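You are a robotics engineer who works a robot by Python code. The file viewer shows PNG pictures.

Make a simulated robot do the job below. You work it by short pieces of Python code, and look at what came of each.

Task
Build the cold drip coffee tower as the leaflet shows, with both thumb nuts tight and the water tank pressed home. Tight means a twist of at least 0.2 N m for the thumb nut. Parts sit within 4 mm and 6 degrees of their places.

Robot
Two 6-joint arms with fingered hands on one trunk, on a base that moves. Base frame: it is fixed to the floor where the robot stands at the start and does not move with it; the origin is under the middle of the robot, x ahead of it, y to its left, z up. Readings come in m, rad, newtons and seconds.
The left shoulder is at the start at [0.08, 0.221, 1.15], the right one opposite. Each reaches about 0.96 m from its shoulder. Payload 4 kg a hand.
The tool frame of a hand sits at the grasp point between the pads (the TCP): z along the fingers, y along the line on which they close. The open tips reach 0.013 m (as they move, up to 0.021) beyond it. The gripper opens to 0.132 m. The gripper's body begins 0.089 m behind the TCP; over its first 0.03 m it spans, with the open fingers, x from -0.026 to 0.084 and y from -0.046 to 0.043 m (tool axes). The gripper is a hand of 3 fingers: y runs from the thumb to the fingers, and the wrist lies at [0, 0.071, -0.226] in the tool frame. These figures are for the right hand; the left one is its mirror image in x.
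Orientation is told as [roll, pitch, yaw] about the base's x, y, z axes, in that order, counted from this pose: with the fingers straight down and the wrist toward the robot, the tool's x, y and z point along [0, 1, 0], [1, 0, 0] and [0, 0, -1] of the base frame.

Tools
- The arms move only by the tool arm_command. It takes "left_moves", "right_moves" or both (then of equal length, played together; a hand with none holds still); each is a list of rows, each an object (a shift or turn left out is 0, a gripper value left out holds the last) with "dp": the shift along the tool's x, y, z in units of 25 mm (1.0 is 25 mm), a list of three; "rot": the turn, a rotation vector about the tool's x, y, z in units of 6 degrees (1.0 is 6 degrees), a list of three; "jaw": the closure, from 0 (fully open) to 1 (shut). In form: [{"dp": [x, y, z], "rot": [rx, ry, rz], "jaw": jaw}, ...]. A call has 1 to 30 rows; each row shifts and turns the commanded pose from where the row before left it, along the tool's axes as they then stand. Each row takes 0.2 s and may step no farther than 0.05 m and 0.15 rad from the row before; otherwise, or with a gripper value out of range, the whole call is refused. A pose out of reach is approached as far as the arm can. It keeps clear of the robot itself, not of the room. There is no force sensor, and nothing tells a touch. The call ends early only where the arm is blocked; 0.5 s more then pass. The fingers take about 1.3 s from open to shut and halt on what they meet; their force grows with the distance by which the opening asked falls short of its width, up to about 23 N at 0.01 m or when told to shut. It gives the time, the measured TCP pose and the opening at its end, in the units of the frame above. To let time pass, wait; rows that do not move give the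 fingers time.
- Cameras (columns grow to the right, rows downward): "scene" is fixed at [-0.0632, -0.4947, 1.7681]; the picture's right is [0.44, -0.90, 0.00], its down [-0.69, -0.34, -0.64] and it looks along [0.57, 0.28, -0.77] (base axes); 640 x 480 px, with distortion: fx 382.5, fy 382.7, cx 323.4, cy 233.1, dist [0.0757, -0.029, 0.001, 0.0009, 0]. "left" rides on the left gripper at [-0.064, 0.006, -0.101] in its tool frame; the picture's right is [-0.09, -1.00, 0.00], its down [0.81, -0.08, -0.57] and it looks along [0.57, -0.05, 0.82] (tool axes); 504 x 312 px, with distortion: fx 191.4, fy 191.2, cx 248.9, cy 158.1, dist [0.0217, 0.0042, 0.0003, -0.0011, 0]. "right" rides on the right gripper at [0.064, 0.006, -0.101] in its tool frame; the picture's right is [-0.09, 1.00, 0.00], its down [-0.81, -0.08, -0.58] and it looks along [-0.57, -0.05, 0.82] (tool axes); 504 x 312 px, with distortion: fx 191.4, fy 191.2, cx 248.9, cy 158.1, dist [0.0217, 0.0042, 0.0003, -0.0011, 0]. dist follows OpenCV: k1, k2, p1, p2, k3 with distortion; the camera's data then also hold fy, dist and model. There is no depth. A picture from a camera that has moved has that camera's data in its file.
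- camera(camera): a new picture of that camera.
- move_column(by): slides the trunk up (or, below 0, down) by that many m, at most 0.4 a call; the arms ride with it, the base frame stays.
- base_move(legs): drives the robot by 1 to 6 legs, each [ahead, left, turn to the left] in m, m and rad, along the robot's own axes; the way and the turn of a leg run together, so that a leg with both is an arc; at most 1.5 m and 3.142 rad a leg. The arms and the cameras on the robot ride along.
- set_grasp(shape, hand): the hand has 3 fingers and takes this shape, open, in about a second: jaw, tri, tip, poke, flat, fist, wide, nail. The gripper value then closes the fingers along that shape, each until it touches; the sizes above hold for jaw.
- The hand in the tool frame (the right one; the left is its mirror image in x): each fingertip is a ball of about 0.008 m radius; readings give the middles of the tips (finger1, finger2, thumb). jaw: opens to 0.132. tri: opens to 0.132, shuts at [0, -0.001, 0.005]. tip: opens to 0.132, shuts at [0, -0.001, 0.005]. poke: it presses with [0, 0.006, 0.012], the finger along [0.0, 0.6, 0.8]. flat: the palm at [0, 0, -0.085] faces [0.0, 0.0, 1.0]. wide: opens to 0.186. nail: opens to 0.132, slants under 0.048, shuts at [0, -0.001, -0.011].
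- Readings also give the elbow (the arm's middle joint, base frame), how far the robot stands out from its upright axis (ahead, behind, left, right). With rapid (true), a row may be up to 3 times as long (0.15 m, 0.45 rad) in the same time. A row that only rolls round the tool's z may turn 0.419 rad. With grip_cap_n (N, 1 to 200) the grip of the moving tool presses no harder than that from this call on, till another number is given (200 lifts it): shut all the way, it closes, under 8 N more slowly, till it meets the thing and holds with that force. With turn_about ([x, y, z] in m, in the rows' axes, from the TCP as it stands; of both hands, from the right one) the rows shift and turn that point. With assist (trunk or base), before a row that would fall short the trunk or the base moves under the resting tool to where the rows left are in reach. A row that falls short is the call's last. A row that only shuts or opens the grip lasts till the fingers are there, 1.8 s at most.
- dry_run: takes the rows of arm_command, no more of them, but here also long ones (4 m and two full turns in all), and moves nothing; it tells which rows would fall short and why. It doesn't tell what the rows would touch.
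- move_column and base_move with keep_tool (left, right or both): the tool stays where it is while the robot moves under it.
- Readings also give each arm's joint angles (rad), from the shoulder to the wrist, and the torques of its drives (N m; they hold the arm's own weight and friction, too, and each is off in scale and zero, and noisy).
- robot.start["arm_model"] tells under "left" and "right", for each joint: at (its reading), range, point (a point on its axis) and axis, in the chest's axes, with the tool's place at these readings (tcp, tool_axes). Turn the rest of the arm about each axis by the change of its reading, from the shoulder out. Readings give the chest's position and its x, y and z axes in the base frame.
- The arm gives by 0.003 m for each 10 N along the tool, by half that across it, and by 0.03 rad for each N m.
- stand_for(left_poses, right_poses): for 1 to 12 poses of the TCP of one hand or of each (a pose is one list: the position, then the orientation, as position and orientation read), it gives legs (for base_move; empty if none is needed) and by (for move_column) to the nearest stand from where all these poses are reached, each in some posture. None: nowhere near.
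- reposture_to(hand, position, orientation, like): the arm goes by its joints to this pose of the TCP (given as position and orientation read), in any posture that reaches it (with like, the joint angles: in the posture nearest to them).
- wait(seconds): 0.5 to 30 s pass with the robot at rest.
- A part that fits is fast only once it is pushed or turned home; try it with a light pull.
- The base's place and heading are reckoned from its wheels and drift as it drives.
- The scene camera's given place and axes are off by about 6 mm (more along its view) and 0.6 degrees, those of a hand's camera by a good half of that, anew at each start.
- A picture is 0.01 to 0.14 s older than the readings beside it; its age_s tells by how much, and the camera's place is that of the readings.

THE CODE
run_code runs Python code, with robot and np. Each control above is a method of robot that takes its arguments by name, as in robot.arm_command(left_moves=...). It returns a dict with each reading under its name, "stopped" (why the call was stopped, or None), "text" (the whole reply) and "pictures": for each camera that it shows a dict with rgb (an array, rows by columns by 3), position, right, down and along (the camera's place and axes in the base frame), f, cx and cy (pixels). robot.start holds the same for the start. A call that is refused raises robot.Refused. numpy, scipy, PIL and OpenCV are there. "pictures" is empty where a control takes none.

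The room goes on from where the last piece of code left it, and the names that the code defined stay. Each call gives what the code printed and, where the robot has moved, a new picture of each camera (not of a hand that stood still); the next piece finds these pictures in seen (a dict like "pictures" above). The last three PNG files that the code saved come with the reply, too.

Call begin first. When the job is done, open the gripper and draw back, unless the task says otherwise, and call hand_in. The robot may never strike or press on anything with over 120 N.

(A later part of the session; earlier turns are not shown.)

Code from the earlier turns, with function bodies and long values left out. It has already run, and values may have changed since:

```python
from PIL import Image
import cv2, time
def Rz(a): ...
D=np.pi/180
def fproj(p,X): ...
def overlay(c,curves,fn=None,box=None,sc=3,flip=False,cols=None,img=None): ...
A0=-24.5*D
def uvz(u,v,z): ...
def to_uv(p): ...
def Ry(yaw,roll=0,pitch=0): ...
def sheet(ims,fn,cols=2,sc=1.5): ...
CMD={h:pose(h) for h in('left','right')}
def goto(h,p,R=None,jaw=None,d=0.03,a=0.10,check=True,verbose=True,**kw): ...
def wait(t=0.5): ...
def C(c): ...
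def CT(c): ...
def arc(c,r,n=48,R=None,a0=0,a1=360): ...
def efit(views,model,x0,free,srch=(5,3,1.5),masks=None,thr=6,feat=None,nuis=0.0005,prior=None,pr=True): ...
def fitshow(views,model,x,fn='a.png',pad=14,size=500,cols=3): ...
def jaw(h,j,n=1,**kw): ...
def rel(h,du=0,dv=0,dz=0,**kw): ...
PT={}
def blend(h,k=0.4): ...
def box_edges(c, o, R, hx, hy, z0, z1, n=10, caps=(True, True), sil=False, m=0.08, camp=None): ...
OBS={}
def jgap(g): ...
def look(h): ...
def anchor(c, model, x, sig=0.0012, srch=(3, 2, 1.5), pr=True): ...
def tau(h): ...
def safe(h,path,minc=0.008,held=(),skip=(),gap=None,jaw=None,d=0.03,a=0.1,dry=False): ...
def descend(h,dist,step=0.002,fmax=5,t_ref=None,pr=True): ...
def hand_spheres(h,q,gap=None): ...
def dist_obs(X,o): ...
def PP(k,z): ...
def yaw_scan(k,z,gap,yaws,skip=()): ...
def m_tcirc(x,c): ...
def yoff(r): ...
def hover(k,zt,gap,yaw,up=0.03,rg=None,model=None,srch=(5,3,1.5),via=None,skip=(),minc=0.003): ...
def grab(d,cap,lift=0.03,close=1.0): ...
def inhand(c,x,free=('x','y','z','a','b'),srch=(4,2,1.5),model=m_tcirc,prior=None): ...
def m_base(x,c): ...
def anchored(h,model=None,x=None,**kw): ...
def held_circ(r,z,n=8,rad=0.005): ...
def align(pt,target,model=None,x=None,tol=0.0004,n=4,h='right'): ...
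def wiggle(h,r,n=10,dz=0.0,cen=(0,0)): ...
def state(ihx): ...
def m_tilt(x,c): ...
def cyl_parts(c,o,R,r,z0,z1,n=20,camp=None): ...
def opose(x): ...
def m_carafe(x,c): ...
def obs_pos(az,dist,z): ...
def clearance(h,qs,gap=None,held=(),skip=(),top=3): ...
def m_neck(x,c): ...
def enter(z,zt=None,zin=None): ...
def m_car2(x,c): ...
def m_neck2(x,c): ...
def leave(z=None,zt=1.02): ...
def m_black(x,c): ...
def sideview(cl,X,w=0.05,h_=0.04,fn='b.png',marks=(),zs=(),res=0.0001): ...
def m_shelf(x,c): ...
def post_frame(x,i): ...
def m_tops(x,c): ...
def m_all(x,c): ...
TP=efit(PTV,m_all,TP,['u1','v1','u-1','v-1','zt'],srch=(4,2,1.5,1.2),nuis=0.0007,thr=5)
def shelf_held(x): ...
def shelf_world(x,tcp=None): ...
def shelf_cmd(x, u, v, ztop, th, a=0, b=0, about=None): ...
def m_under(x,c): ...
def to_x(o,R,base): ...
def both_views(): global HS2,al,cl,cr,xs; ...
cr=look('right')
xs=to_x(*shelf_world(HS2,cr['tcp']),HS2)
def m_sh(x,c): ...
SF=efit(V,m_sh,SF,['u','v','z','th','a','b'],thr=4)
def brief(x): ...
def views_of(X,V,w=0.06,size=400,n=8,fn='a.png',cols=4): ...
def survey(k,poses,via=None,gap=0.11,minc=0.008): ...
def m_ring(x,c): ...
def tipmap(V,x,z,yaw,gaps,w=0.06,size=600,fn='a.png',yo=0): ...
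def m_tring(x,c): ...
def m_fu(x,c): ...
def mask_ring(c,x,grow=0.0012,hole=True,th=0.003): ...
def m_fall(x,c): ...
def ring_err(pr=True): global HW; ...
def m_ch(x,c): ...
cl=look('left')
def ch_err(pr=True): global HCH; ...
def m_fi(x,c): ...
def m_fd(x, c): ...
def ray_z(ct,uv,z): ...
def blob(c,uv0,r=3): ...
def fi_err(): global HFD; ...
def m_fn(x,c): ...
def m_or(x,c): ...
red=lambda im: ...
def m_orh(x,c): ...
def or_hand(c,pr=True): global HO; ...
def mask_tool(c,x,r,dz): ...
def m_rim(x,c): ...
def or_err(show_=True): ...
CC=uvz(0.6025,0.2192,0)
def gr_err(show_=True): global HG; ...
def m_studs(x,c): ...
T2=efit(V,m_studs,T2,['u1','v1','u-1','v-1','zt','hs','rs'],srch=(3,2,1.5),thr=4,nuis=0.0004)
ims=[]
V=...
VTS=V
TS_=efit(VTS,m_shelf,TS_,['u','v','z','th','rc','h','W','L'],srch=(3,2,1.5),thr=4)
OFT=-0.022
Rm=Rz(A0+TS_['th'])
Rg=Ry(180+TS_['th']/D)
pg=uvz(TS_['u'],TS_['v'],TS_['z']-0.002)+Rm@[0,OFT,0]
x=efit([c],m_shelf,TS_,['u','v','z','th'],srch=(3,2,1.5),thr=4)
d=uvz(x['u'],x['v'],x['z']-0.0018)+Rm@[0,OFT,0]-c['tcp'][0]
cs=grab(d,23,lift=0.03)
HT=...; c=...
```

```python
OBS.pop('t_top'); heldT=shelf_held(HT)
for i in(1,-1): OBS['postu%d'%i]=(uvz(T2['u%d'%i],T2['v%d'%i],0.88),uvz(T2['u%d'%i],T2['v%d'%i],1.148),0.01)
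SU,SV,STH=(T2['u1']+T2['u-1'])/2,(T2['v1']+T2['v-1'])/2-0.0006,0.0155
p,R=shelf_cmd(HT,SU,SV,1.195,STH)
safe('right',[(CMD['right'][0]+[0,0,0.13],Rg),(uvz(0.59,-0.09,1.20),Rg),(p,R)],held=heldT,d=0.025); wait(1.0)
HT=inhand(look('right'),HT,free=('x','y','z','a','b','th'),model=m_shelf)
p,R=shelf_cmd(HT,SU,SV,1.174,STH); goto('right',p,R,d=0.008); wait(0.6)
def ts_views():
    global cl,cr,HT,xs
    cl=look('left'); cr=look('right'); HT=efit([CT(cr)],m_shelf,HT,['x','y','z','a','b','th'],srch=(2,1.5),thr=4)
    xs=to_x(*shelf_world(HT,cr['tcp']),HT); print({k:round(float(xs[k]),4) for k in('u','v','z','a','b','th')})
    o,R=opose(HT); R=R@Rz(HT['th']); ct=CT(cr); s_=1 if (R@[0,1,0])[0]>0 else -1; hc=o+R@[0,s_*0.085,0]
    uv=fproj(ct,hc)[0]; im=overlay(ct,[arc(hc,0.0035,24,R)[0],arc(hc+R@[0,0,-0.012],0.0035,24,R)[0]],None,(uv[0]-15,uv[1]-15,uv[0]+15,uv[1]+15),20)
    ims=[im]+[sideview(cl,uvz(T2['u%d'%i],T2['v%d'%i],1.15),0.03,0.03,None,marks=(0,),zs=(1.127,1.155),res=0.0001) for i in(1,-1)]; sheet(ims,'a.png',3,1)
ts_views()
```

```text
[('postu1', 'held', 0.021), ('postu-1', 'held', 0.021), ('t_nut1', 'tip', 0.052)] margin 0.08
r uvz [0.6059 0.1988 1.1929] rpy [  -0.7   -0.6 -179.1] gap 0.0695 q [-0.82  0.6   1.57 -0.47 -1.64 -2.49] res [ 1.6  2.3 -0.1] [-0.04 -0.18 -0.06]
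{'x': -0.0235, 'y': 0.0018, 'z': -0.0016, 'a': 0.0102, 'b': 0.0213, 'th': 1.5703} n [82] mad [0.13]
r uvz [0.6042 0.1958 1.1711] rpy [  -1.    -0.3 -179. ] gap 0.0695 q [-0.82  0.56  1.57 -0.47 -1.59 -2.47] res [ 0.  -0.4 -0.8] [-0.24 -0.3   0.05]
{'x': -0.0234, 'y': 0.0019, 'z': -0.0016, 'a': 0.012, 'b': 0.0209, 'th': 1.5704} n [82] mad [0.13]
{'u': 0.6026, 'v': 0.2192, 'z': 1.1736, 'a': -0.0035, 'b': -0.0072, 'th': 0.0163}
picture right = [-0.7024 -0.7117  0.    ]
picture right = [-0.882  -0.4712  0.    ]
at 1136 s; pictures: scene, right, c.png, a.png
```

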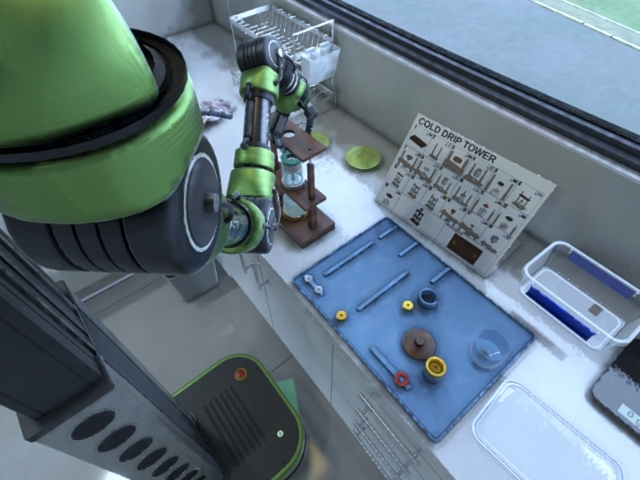

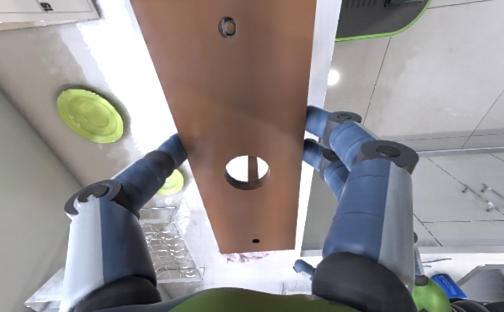

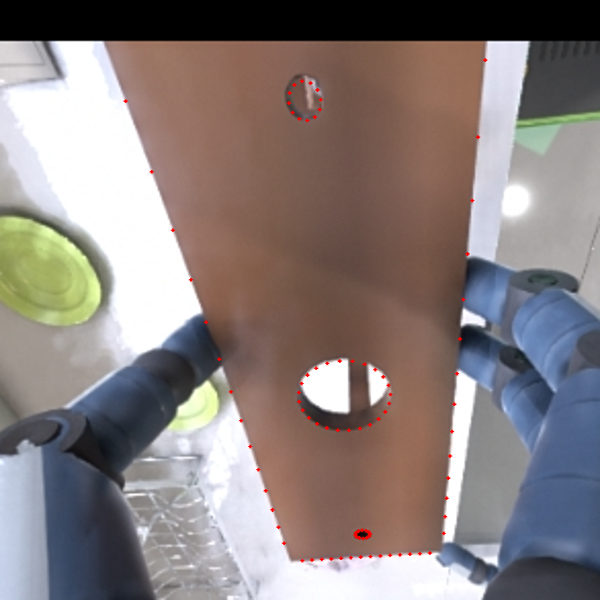

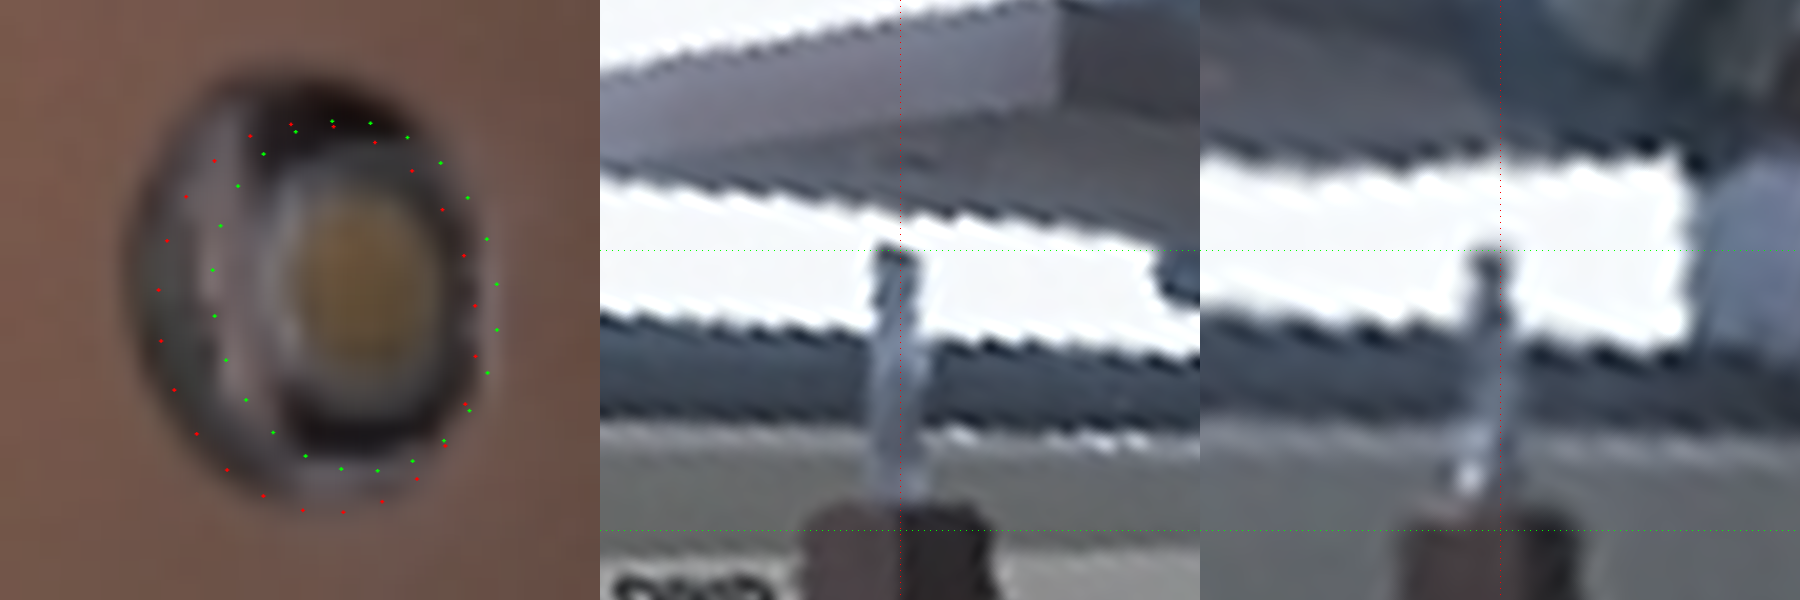

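```python
def left_err():
    c=dict(cr); ct=CT(c); o,R=opose(HT); R=R@Rz(HT['th'])
    m=np.zeros((312,504),np.uint8); m2=m.copy()
    cv2.fillPoly(m,[np.round(fproj(ct,arc(o,0.014,24,R)[0])[0]).astype(np.int32)],1); cv2.fillPoly(m2,[np.round(fproj(ct,arc(o+R@[0,0,-0.012],0.014,24,R)[0])[0]).astype(np.int32)],1); c['mask']=m&m2
    def mp(x,cc):
        top,Rp=post_frame(T2,1); return box_edges(cc,top+uvz(x['du'],0,0),Rp,0.007,0.007,-0.11,0,60,caps=(False,False),sil=True)
    x=efit([c],mp,dict(du=0),['du'],srch=(3,2,1.5),thr=6)
    ow,Rw=shelf_world(HT,c['tcp']); s_=1 if to_uv(Rw[:,1])[1]>0 else -1; hl=to_uv(ow+Rw@[0,s_*0.085,-0.012]); hr=to_uv(ow+Rw@[0,-s_*0.085,-0.012])
    print('left hole',hl.round(4),'right hole',hr.round(4),'left stud u',round(T2['u1']+x['du'],4)); overlay(c,[np.vstack([l[0] for l in mp(x,c)])],'b.png',(215,145,280,200),12)
    return T2['u1']+x['du']-hl[0]
print(left_err())
xs2=dict(xs); 
def m_under(x,c):
    o,R=opose(x); R=R@Rz(x['th']); L=box_edges(c,o,R,x['W']/2,x['L']/2,-0.012,0,14,caps=(True,True))
    for s_ in(-1,1): L+=[arc(o+R@[0,s_*0.085,-0.012],0.004,10,R)]
    return L
al=anchor(cl,m_all,T2)
overlay(al,[np.vstack([l[0] for l in m_under(xs,al)]),np.vstack([l[0] for l in m_studs(T2,al)])],'c.png',(205,135,345,225),10,flip=True);
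```

```text
{'du': 0.0011} n [51] mad [0.11]
left hole [0.6013 0.3042 1.1613] right hole [0.604  0.1342 1.1619] left stud u 0.6016
0.00034309910907104335
anchor left [ 1.8 -1.1 -0.1]
at 1136 s; pictures: b.png, c.png
```

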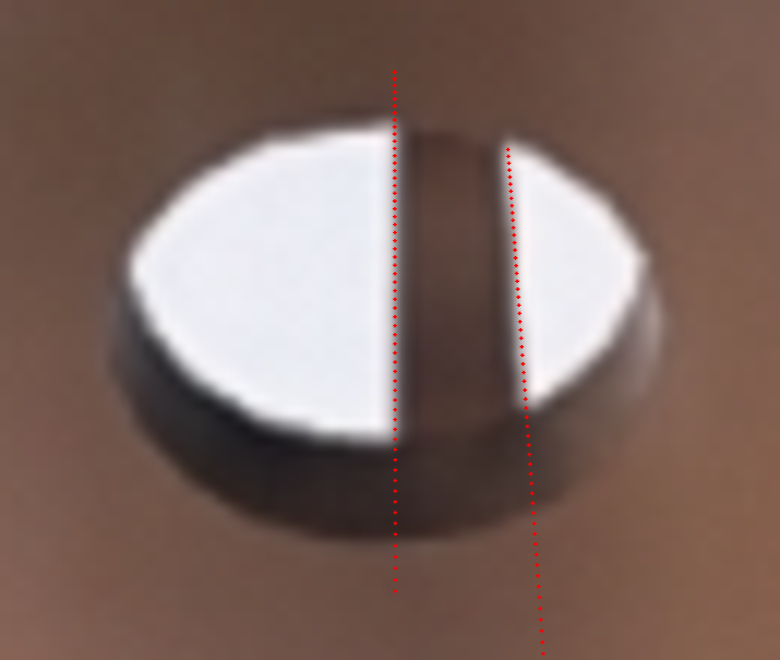

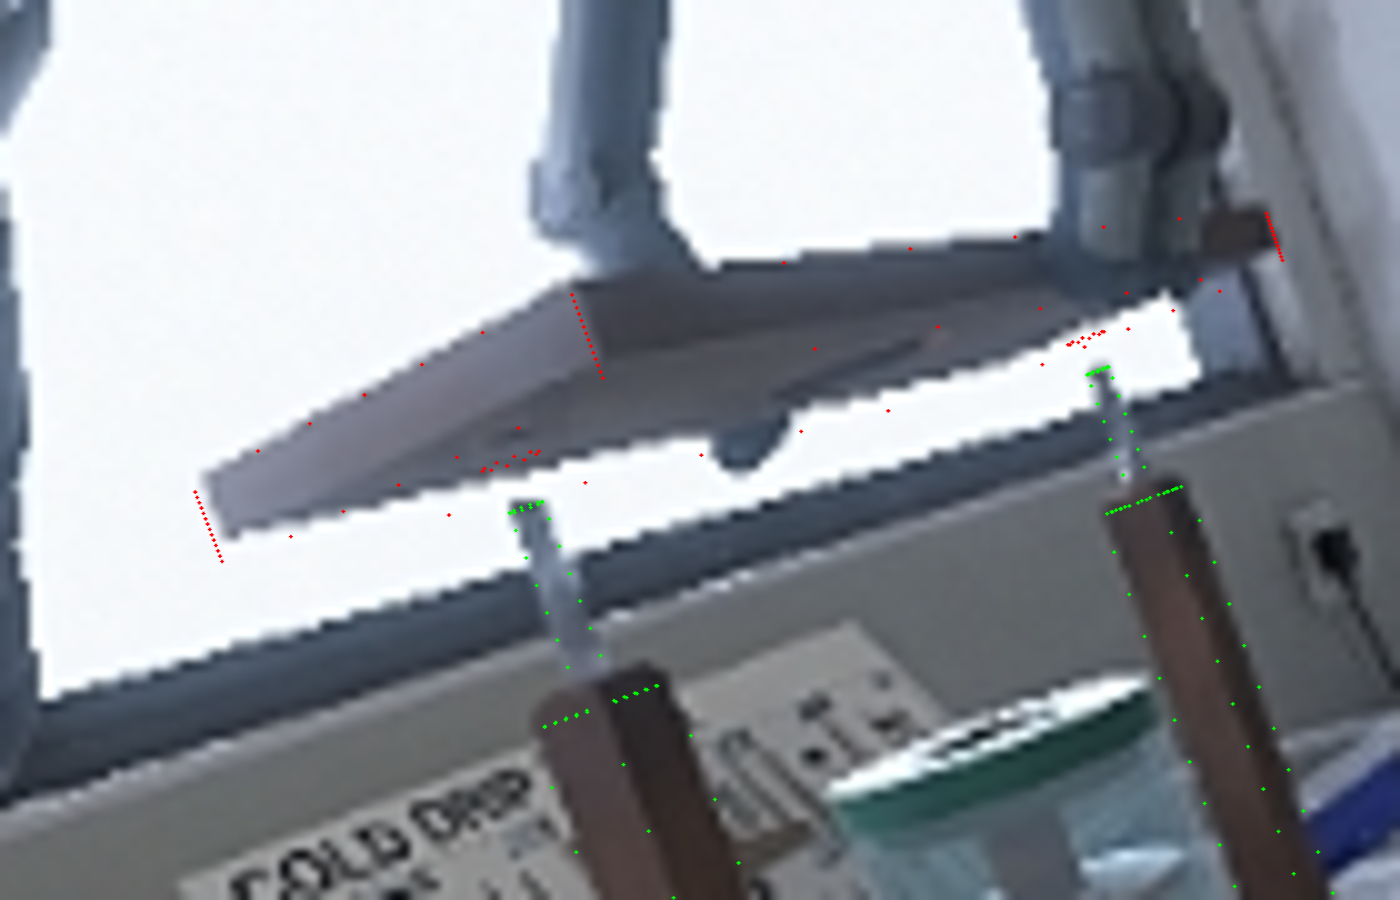

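```python
p,R=CMD['right']; piv=uvz(0.604,0.1342,p[2]); dR=Rz(-0.003); goto('right',piv+dR@(p-piv),dR@R,verbose=False); wait(0.5); t0=tau('right')
ok=descend('right',0.016,0.002,2,t0); ts_views(); print(left_err())
```

```text
down 2.0 z 1.1714 F [ 0.6 -0.4 -0.4] res [-0.6 -1.8  1.5]
down 4.0 z 1.1691 F [ 0.9 -0.5  0.2] res [-0.1 -1.3  1.2]
down 6.0 z 1.1661 F [ 0.5 -0.4 -0.3] res [-0.2 -1.2  0.2]
down 8.0 z 1.1632 F [ 0.5 -0.6  0.1] res [ 0.7 -0.4 -0.7]
down 10.0 z 1.1617 F [ 0.6 -0.6  0. ] res [-0.1 -1.6 -0.2]
down 12.0 z 1.1605 F [ 0.5 -0.5  0.6] res [-1.  -1.2  0.6]
down 14.0 z 1.1576 F [ 0.4 -0.3 -0.1] res [-2.   0.  -0.3]
down 16.0 z 1.1556 F [ 0.4 -0.9  0.5] res [ 1.3 -1.4 -0.3]
{'x': -0.0234, 'y': 0.0018, 'z': -0.0016, 'a': 0.0086, 'b': 0.0222, 'th': 1.5706} n [82] mad [0.14]
{'u': 0.603, 'v': 0.2177, 'z': 1.1577, 'a': -0.0051, 'b': -0.0036, 'th': 0.0151}
picture right = [-0.7024 -0.7117  0.    ]
picture right = [-0.882  -0.4712  0.    ]
{'du': 0.0014} n [46] mad [0.01]
left hole [0.6018 0.3026 1.1453] right hole [0.6043 0.1327 1.1461] left stud u 0.6019
9.111203850276084e-05
at 1148 s; pictures: scene, right, a.png, b.png
```

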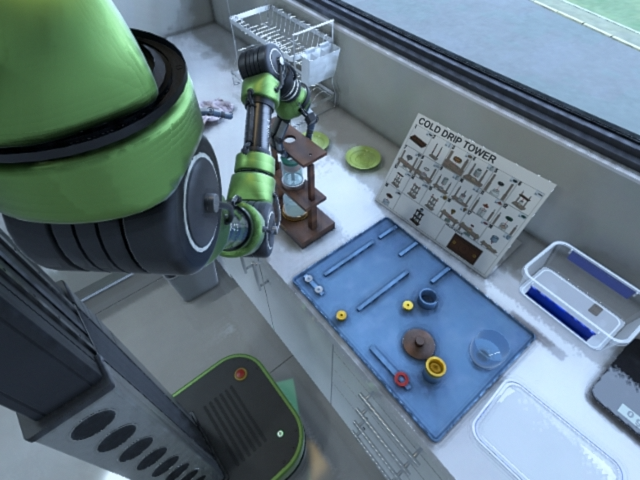

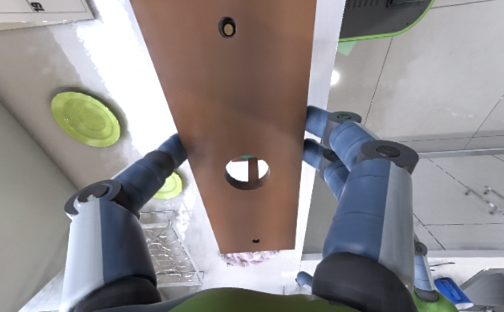

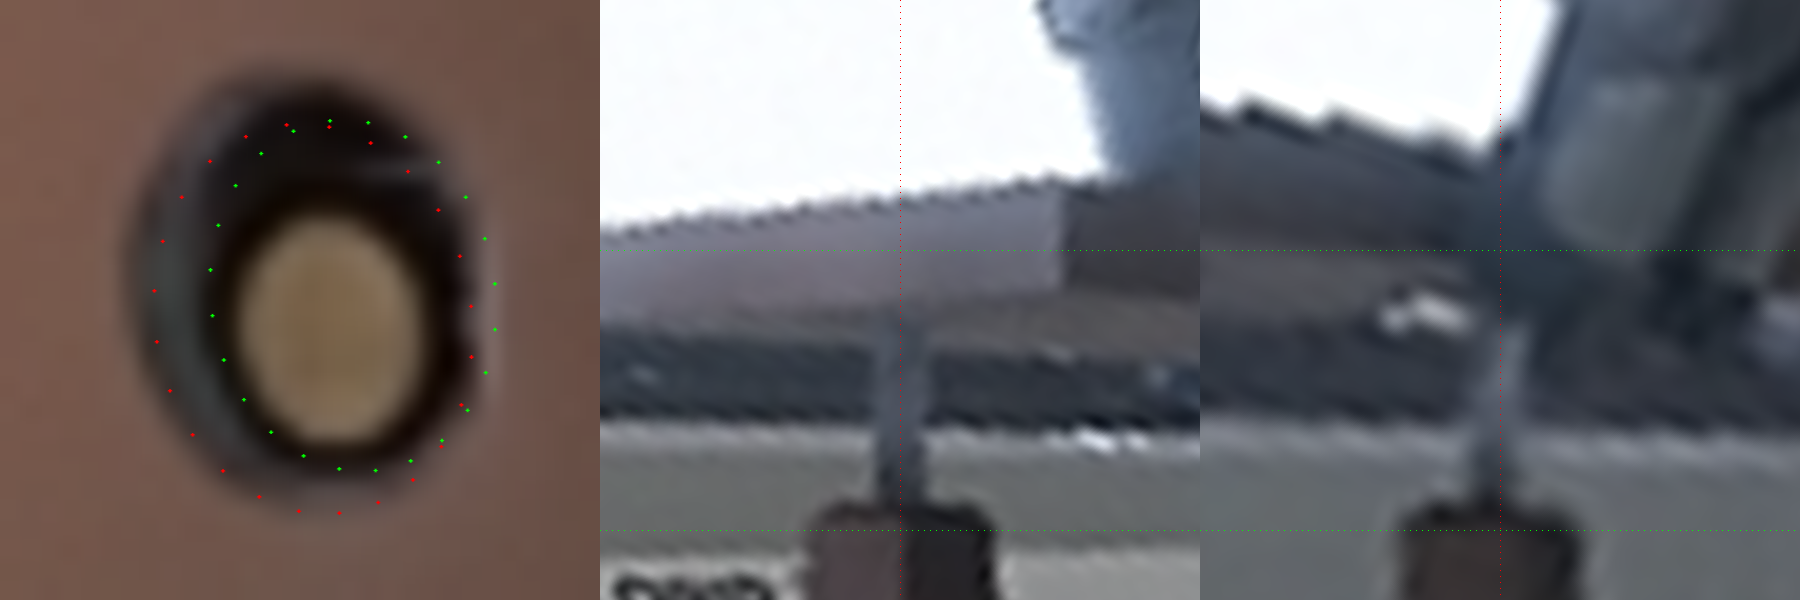

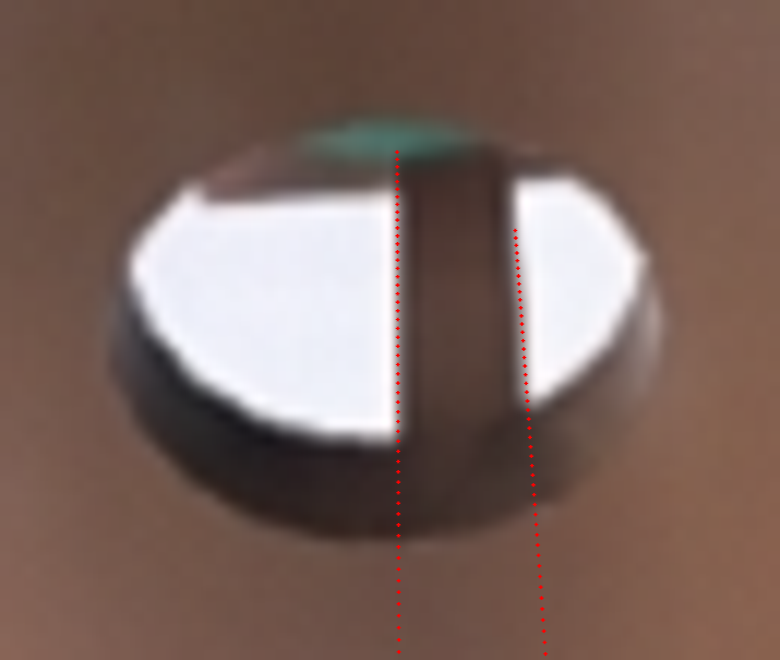

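```python
rel('right',-0.0003,0.0008,0,verbose=False)
ok=descend('right',0.012,0.004,2.5,t0); ok=descend('right',0.009,0.0015,3,t0); ts_views()
```

```text
down 4.0 z 1.1519 F [ 0.  -0.7  0.8] res [-1.5 -0.8 -0. ]
down 8.0 z 1.1466 F [ 0.2 -0.7 -0.3] res [-2.8  0.1 -1.3]
down 12.0 z 1.1446 F [-0.1 -0.5  1. ] res [-1.3 -1.8  0.7]
down 1.5 z 1.1427 F [ 0.1 -0.6  0.9] res [-0.9 -1.3  0.3]
down 3.0 z 1.1402 F [ 0.6 -0.3 -0. ] res [-0.9 -0.8 -0.7]
down 4.5 z 1.1383 F [ 0.5 -0.5 -0.2] res [-0.8 -0.9 -1.1]
down 6.0 z 1.1396 F [ 0.4 -0.5 -0.2] res [-0.8 -0.6  1.7]
down 7.5 z 1.1361 F [ 0.3 -0.7 -0.1] res [-2.1 -0.3 -0.3]
down 9.0 z 1.136 F [ 0.4 -0.7 -3.1] res [-2.2 -0.2  1.1]
{'x': -0.0236, 'y': 0.0011, 'z': -0.002, 'a': 0.0086, 'b': 0.0173, 'th': 1.5689} n [81] mad [0.19]
{'u': 0.6008, 'v': 0.2207, 'z': 1.1392, 'a': 0.0014, 'b': -0.005, 'th': 0.0131}
picture right = [-0.702  -0.7122  0.    ]
picture right = [-0.8818 -0.4716  0.    ]
at 1160 s; pictures: scene, right, a.png
```

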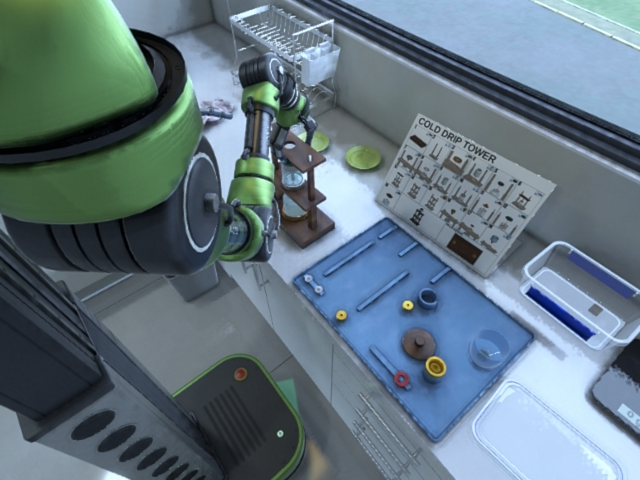

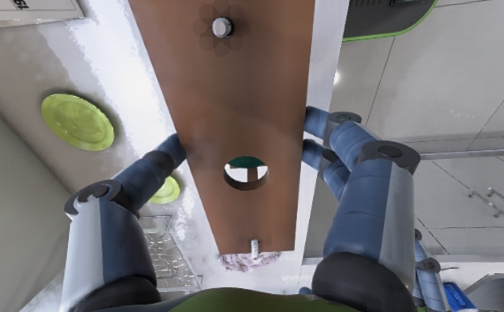

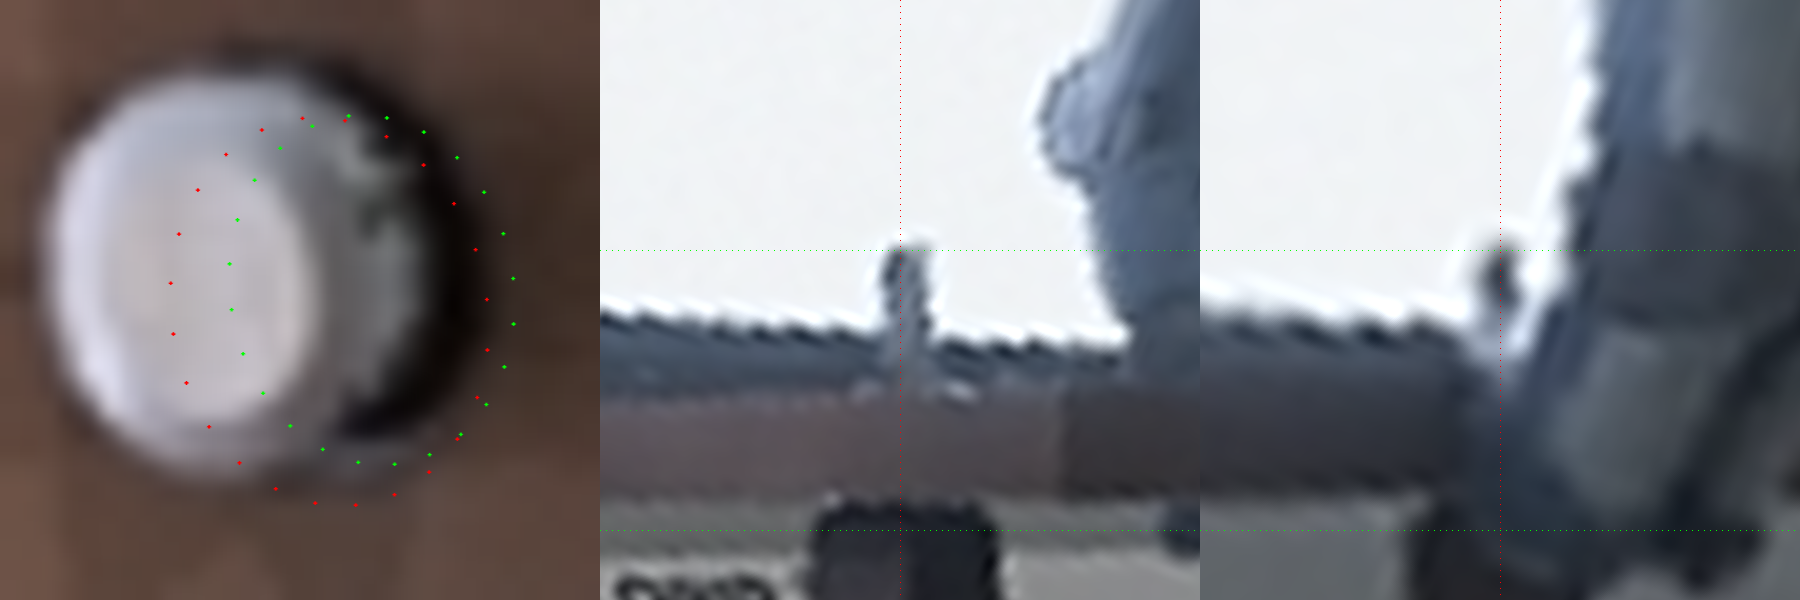

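```python
jaw('right',jgap(0.10),2); blend('right',0.6); rel('right',0,0,0.035,d=0.01,verbose=False); wait(0.6); V=[look('right')]
OBS['topshelf']=('box',uvz(0.601,0.2195,1.133),Rz(A0+0.015),np.array([0.038,0.105,0.006]))
for i in(1,-1): OBS['postu%d'%i]=(uvz(T2['u%d'%i],T2['v%d'%i],0.88),uvz(T2['u%d'%i],T2['v%d'%i],1.12),0.01); OBS['stud%d'%i]=('cyl',uvz(T2['u%d'%i],T2['v%d'%i],0),0.003,1.13,1.155)
for (du,dv,z,yaw) in[(0.0,0.07,1.19,175),(-0.03,-0.0,1.20,160),(0.0,-0.085,1.19,165),(0.03,-0.05,1.21,150)]:
    safe('right',[(CC+uvz(du,dv,z),Ry(yaw))],gap=0.10,d=0.02); wait(0.6); V.append(look('right'))
VTP=V
TF=efit(V,m_sh,dict(u=0.601,v=0.2195,z=1.139,a=0,b=0,th=0.015,W=0.076,L=0.21,rc=0.016),['u','v','z','th','a','b','rc'],thr=4); print(TF['_off'].round(4)); fitshow(V,m_sh,TF,'a.png',size=500,cols=3); TF.pop('_off');
```

```text
gap 0.0992 [[0.0119, 0.0579, 0.0052], [-0.0119, 0.0582, 0.0049], [0.001, -0.0588, 0.0037]]
[('topshelf', 'tip', 0.028), ('stud1', 'tip', 0.052), ('postu1', 'tip', 0.067)] margin 0.42
r uvz [0.6012 0.2895 1.1892] rpy [  0.3  -0.1 175.1] gap 0.099 q [-0.94  0.78  1.21 -0.58 -1.58 -2.25] res [-1.3  0.3 -0.8] [-0.28  0.08  0.07]
[('topshelf', 'tip', 0.042), ('stud1', 'tip', 0.06), ('stud-1', 'tip', 0.069)] margin 0.18
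r uvz [0.572  0.2192 1.2014] rpy [ -0.3  -0.3 160.1] gap 0.099 q [-0.92  0.64  1.51 -0.68 -1.83 -2.16] res [-0.5  0.   1.4] [0.39 0.23 0.12]
[('topshelf', 'tip', 0.04), ('stud-1', 'tip', 0.047), ('postu-1', 'tip', 0.065)] margin 0.19
r uvz [0.6024 0.1344 1.1902] rpy [ -0.2  -0.2 165.2] gap 0.099 q [-0.77  0.52  1.7  -0.6  -1.77 -2.37] res [-0.1  0.2  0.2] [0.21 0.12 0.16]
[('topshelf', 'tip', 0.045), ('stud-1', 'tip', 0.054), ('postu-1', 'tip', 0.071)] margin 0.16
r uvz [0.633  0.1697 1.2095] rpy [ -0.3   0.2 149.8] gap 0.099 q [-0.8   0.69  1.46 -0.71 -1.85 -2.12] res [ 0.5  0.5 -0.5] [ 0.13 -0.34 -0.19]
{'u': 0.6017, 'v': 0.2195, 'z': 1.1389, 'th': 0.0145, 'a': -0.0001, 'b': 0.006, 'rc': 0.016} n [90, 60, 93, 97, 72] mad [0.13, 0.11, 0.15, 0.11, 0.11]
[[-0.0001 -0.0001 -0.0002]
 [-0.0002 -0.0004 -0.0003]
 [-0.0001 -0.0001  0.0001]
 [-0.0002  0.0001  0.0002]
 [ 0.0005  0.0004  0.0002]]
at 1171 s; pictures: scene, right, a.png
```

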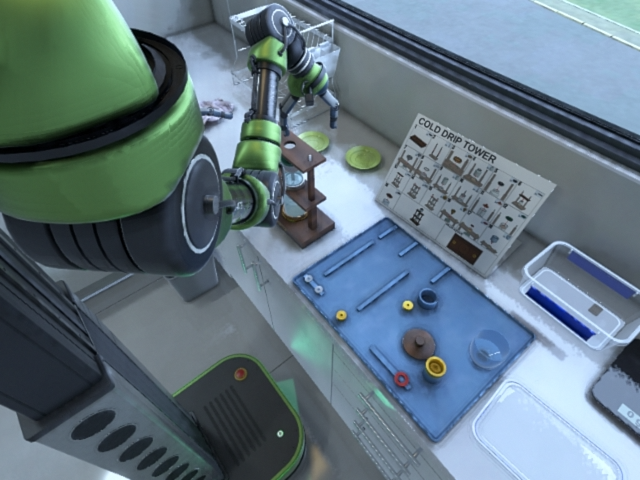

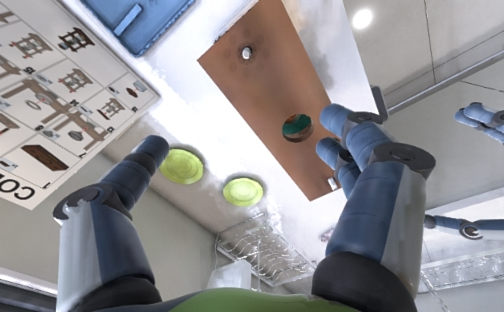

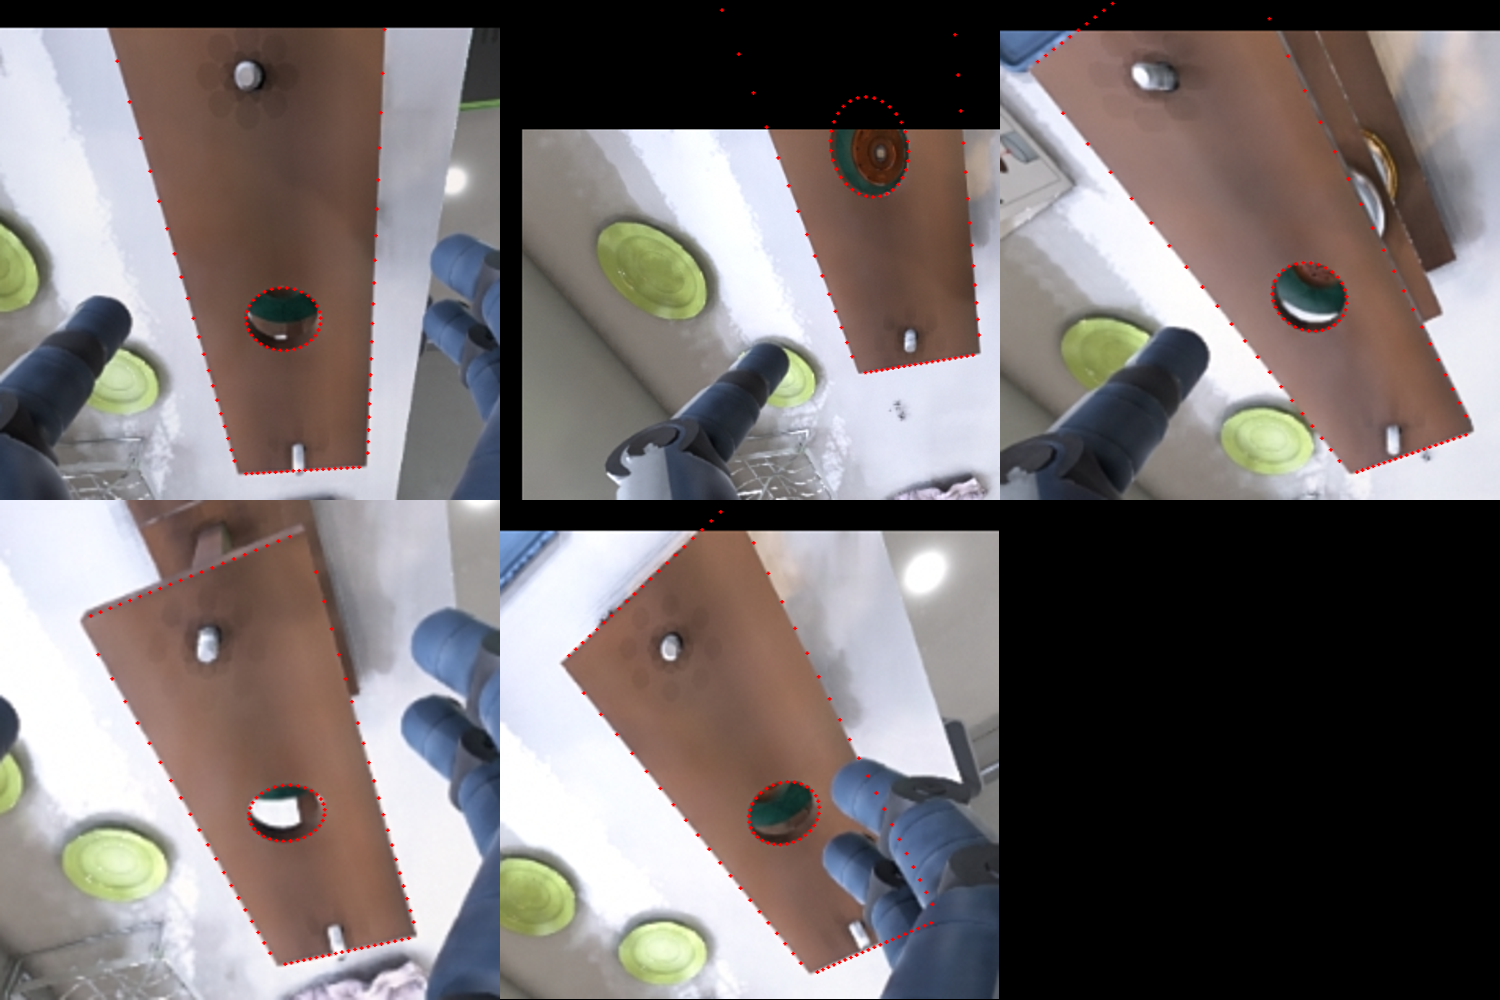

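```python
TF['a']=TF['b']=0
Va=[anchor(c,m_sh,TF,pr=False) for c in VTP]
def m_stud(x,c):
    o=uvz(x['u'],x['v'],x['z']); P=cyl_parts(c,o,np.eye(3),0.003,-0.012,-0.001,12); return [P['s1'],P['s2'],arc(o,x['r'],12)]
STUD={}
for i in(1,-1):
    Vs_=[c for c in Va if 10<fproj(c,uvz(T2['u%d'%i],T2['v%d'%i],1.15))[0][1]<300]
    STUD[i]=efit(Vs_,m_stud,dict(u=T2['u%d'%i],v=T2['v%d'%i]-0.0005,z=1.1548,r=0.0027),['u','v','z'],srch=(2.5,1.5,1.5),thr=5,nuis=0.0002); fitshow(Vs_,m_stud,STUD[i],'b.png' if i==1 else 'c.png',size=300,cols=5,pad=8); STUD[i].pop('_off')
V=survey('wash2',[(0.0,-0.04,0.97,170),(0.02,-0.06,0.93,170),(-0.02,0.0,0.92,180),(0.0,0.047,0.92,180)],via=[(uvz(0.55,0.06,1.20),Ry(160)),(uvz(0.50,-0.05,1.12),Ry(165))],gap=0.09); VWA=V
WS={}
for k in('wash1','wash2'):
    WS[k]=efit(V,m_ring,dict(PT[k],r=0.011,ri=0.004,z=0.862),['u','v','z','r','ri'],srch=(3,2,1.5),thr=5); WS[k].pop('_off')
fitshow(V,lambda x,c:m_ring(WS['wash1'],c)+m_ring(WS['wash2'],c),{},'a.png',size=450,cols=4,pad=25)
```

```text
{'u': 0.6012, 'v': 0.304, 'z': 1.1546} n [24, 23, 20, 24, 0] mad [0.13, 0.13, 0.06, 0.14, None]
{'u': 0.6038, 'v': 0.1343, 'z': 1.1534} n [22, 21, 23, 24] mad [0.13, 0.3, 0.13, 0.26]
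[('topshelf', 'tip', 0.054), ('stud-1', 'tip', 0.058), ('postu-1', 'tip', 0.078)] margin 0.09
r uvz [ 0.4856 -0.0814  0.968 ] rpy [  0.1  -0.2 170.2] gap 0.0893 q [-0.51 -0.25  1.99 -0.45 -1.2  -2.41] res [ 1. -2. -2.] [-0.08  0.19  0.2 ]
[('t_rim', 'tip', 0.055), ('t_nut1', 'tip', 0.056), ('t_wash2', 'tip', 0.065)] margin 0.56
r uvz [ 0.5064 -0.0986  0.9308] rpy [  0.1  -0.2 170.2] gap 0.0893 q [-0.42 -0.22  1.86 -0.43 -1.07 -2.44] res [1.8 0.8 0.8] [-0.07  0.25  0.2 ]
[('t_wash2', 'tip', 0.049), ('t_rim', 'tip', 0.051), ('counter', 'tip', 0.057)] margin 0.57
r uvz [ 0.465  -0.0393  0.9207] rpy [   0.4    0.2 -179.8] gap 0.0893 q [-0.64 -0.26  1.85 -0.47 -1.05 -2.38] res [0.4 0.  0.7] [-0.4  -0.17  0.17]
[('t_rim', 'tip', 0.046), ('t_wash2', 'tip', 0.053), ('counter', 'tip', 0.057)] margin 0.64
r uvz [0.4846 0.0092 0.9192] rpy [ -0.5  -0.1 179.9] gap 0.0893 q [-0.72 -0.14  1.74 -0.49 -1.09 -2.31] res [ 0.   1.5 -0.8] [ 0.46  0.06 -0.06]
{'u': 0.4853, 'v': 0.0106, 'z': 0.8612, 'r': 0.0095, 'ri': 0.0033} n [73, 80, 70, 72] mad [0.25, 0.4, 0.45, 0.53]
{'u': 0.4856, 'v': -0.0418, 'z': 0.8629, 'r': 0.011, 'ri': 0.0035} n [84, 82, 84, 84] mad [0.13, 0.12, 0.13, 0.15]
at 1181 s; pictures: scene, right, b.png, c.png, a.png
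```

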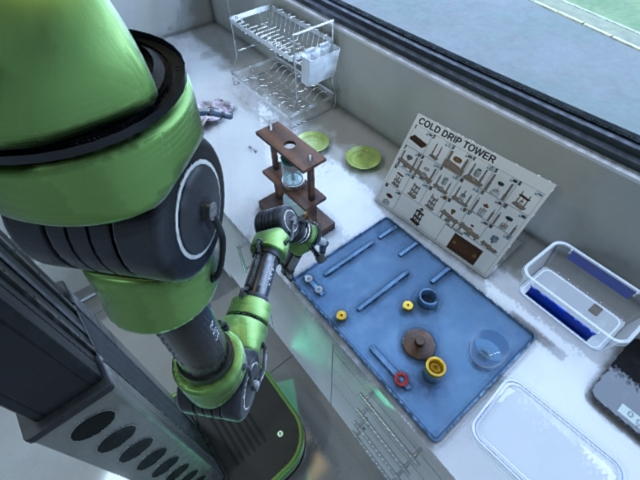

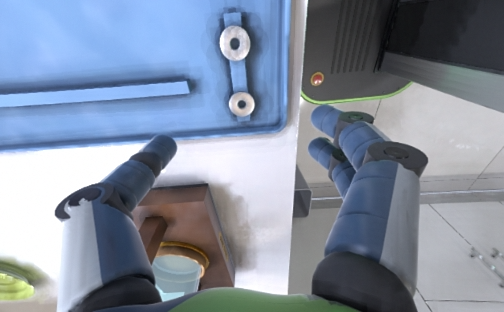

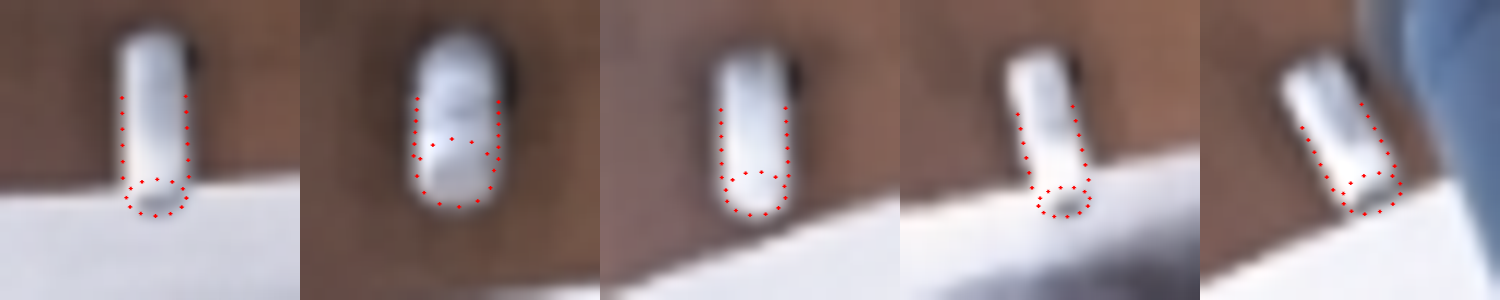

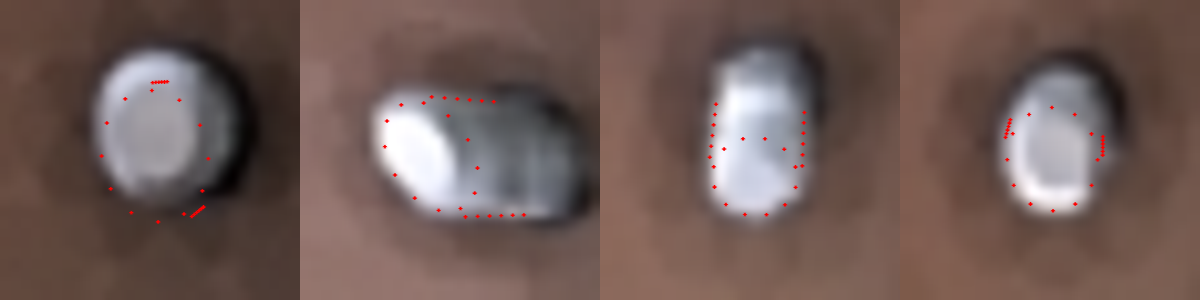

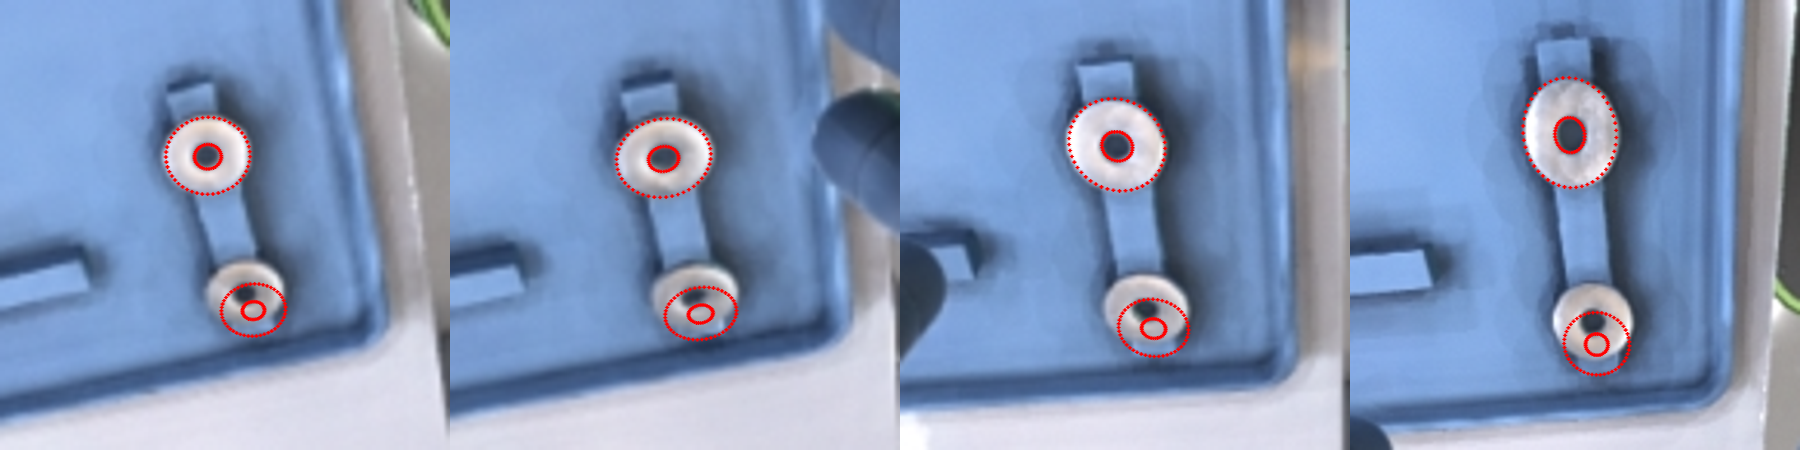

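```python
WS['wash1']=efit(VWA,m_ring,dict(WS['wash2'],u=0.4868,v=0.004),['u','v','z'],srch=(3,2,1.5),thr=5); WS['wash1'].pop('_off')
for k in WS: PT[k].update(u=WS[k]['u'],v=WS[k]['v'],z=WS[k]['z'],r=0.011); OBS['t_'+k]=('cyl',PP(k,0),0.011,0.85,0.863)
ims=[]
for k in('wash2','wash1'):
    tipmap([VWA[3]],WS[k],0.860,180,(0.028,0.014),yo=0.0,w=0.05); ims.append(np.array(Image.open('a.png')))
sheet(ims,'a.png',2,1.3)
for k in WS: yaw_scan(k,0.8685,0.028,[170,180,190])
```

```text
{'u': 0.4859, 'v': 0.0035, 'z': 0.8623} n [79, 78, 84, 84] mad [0.01, 0.12, 0.12, 0.12]
170 ok 0.94 [('t_rim', 'dip', 0.004), ('t_wash2', 'tip', 0.025), ('board', 'dip', 0.098)]
180 ok 0.76 [('t_rim', 'dip', 0.005), ('t_wash2', 'tip', 0.021), ('board', 'dip', 0.092)]
190 ok 0.53 [('t_rim', 'dip', 0.004), ('t_wash2', 'tip', 0.016), ('board', 'fing', 0.085)]
170 ok 0.86 [('t_rim', 'dip', 0.004), ('t_wash1', 'tip', 0.017), ('t_nut1', 'tip', 0.073)]
180 ok 0.64 [('t_rim', 'dip', 0.005), ('t_wash1', 'tip', 0.021), ('t_nut1', 'tip', 0.069)]
190 ok 0.38 [('t_rim', 'dip', 0.004), ('t_wash1', 'tip', 0.025), ('t_nut1', 'tip', 0.065)]
at 1181 s; pictures: a.png
```

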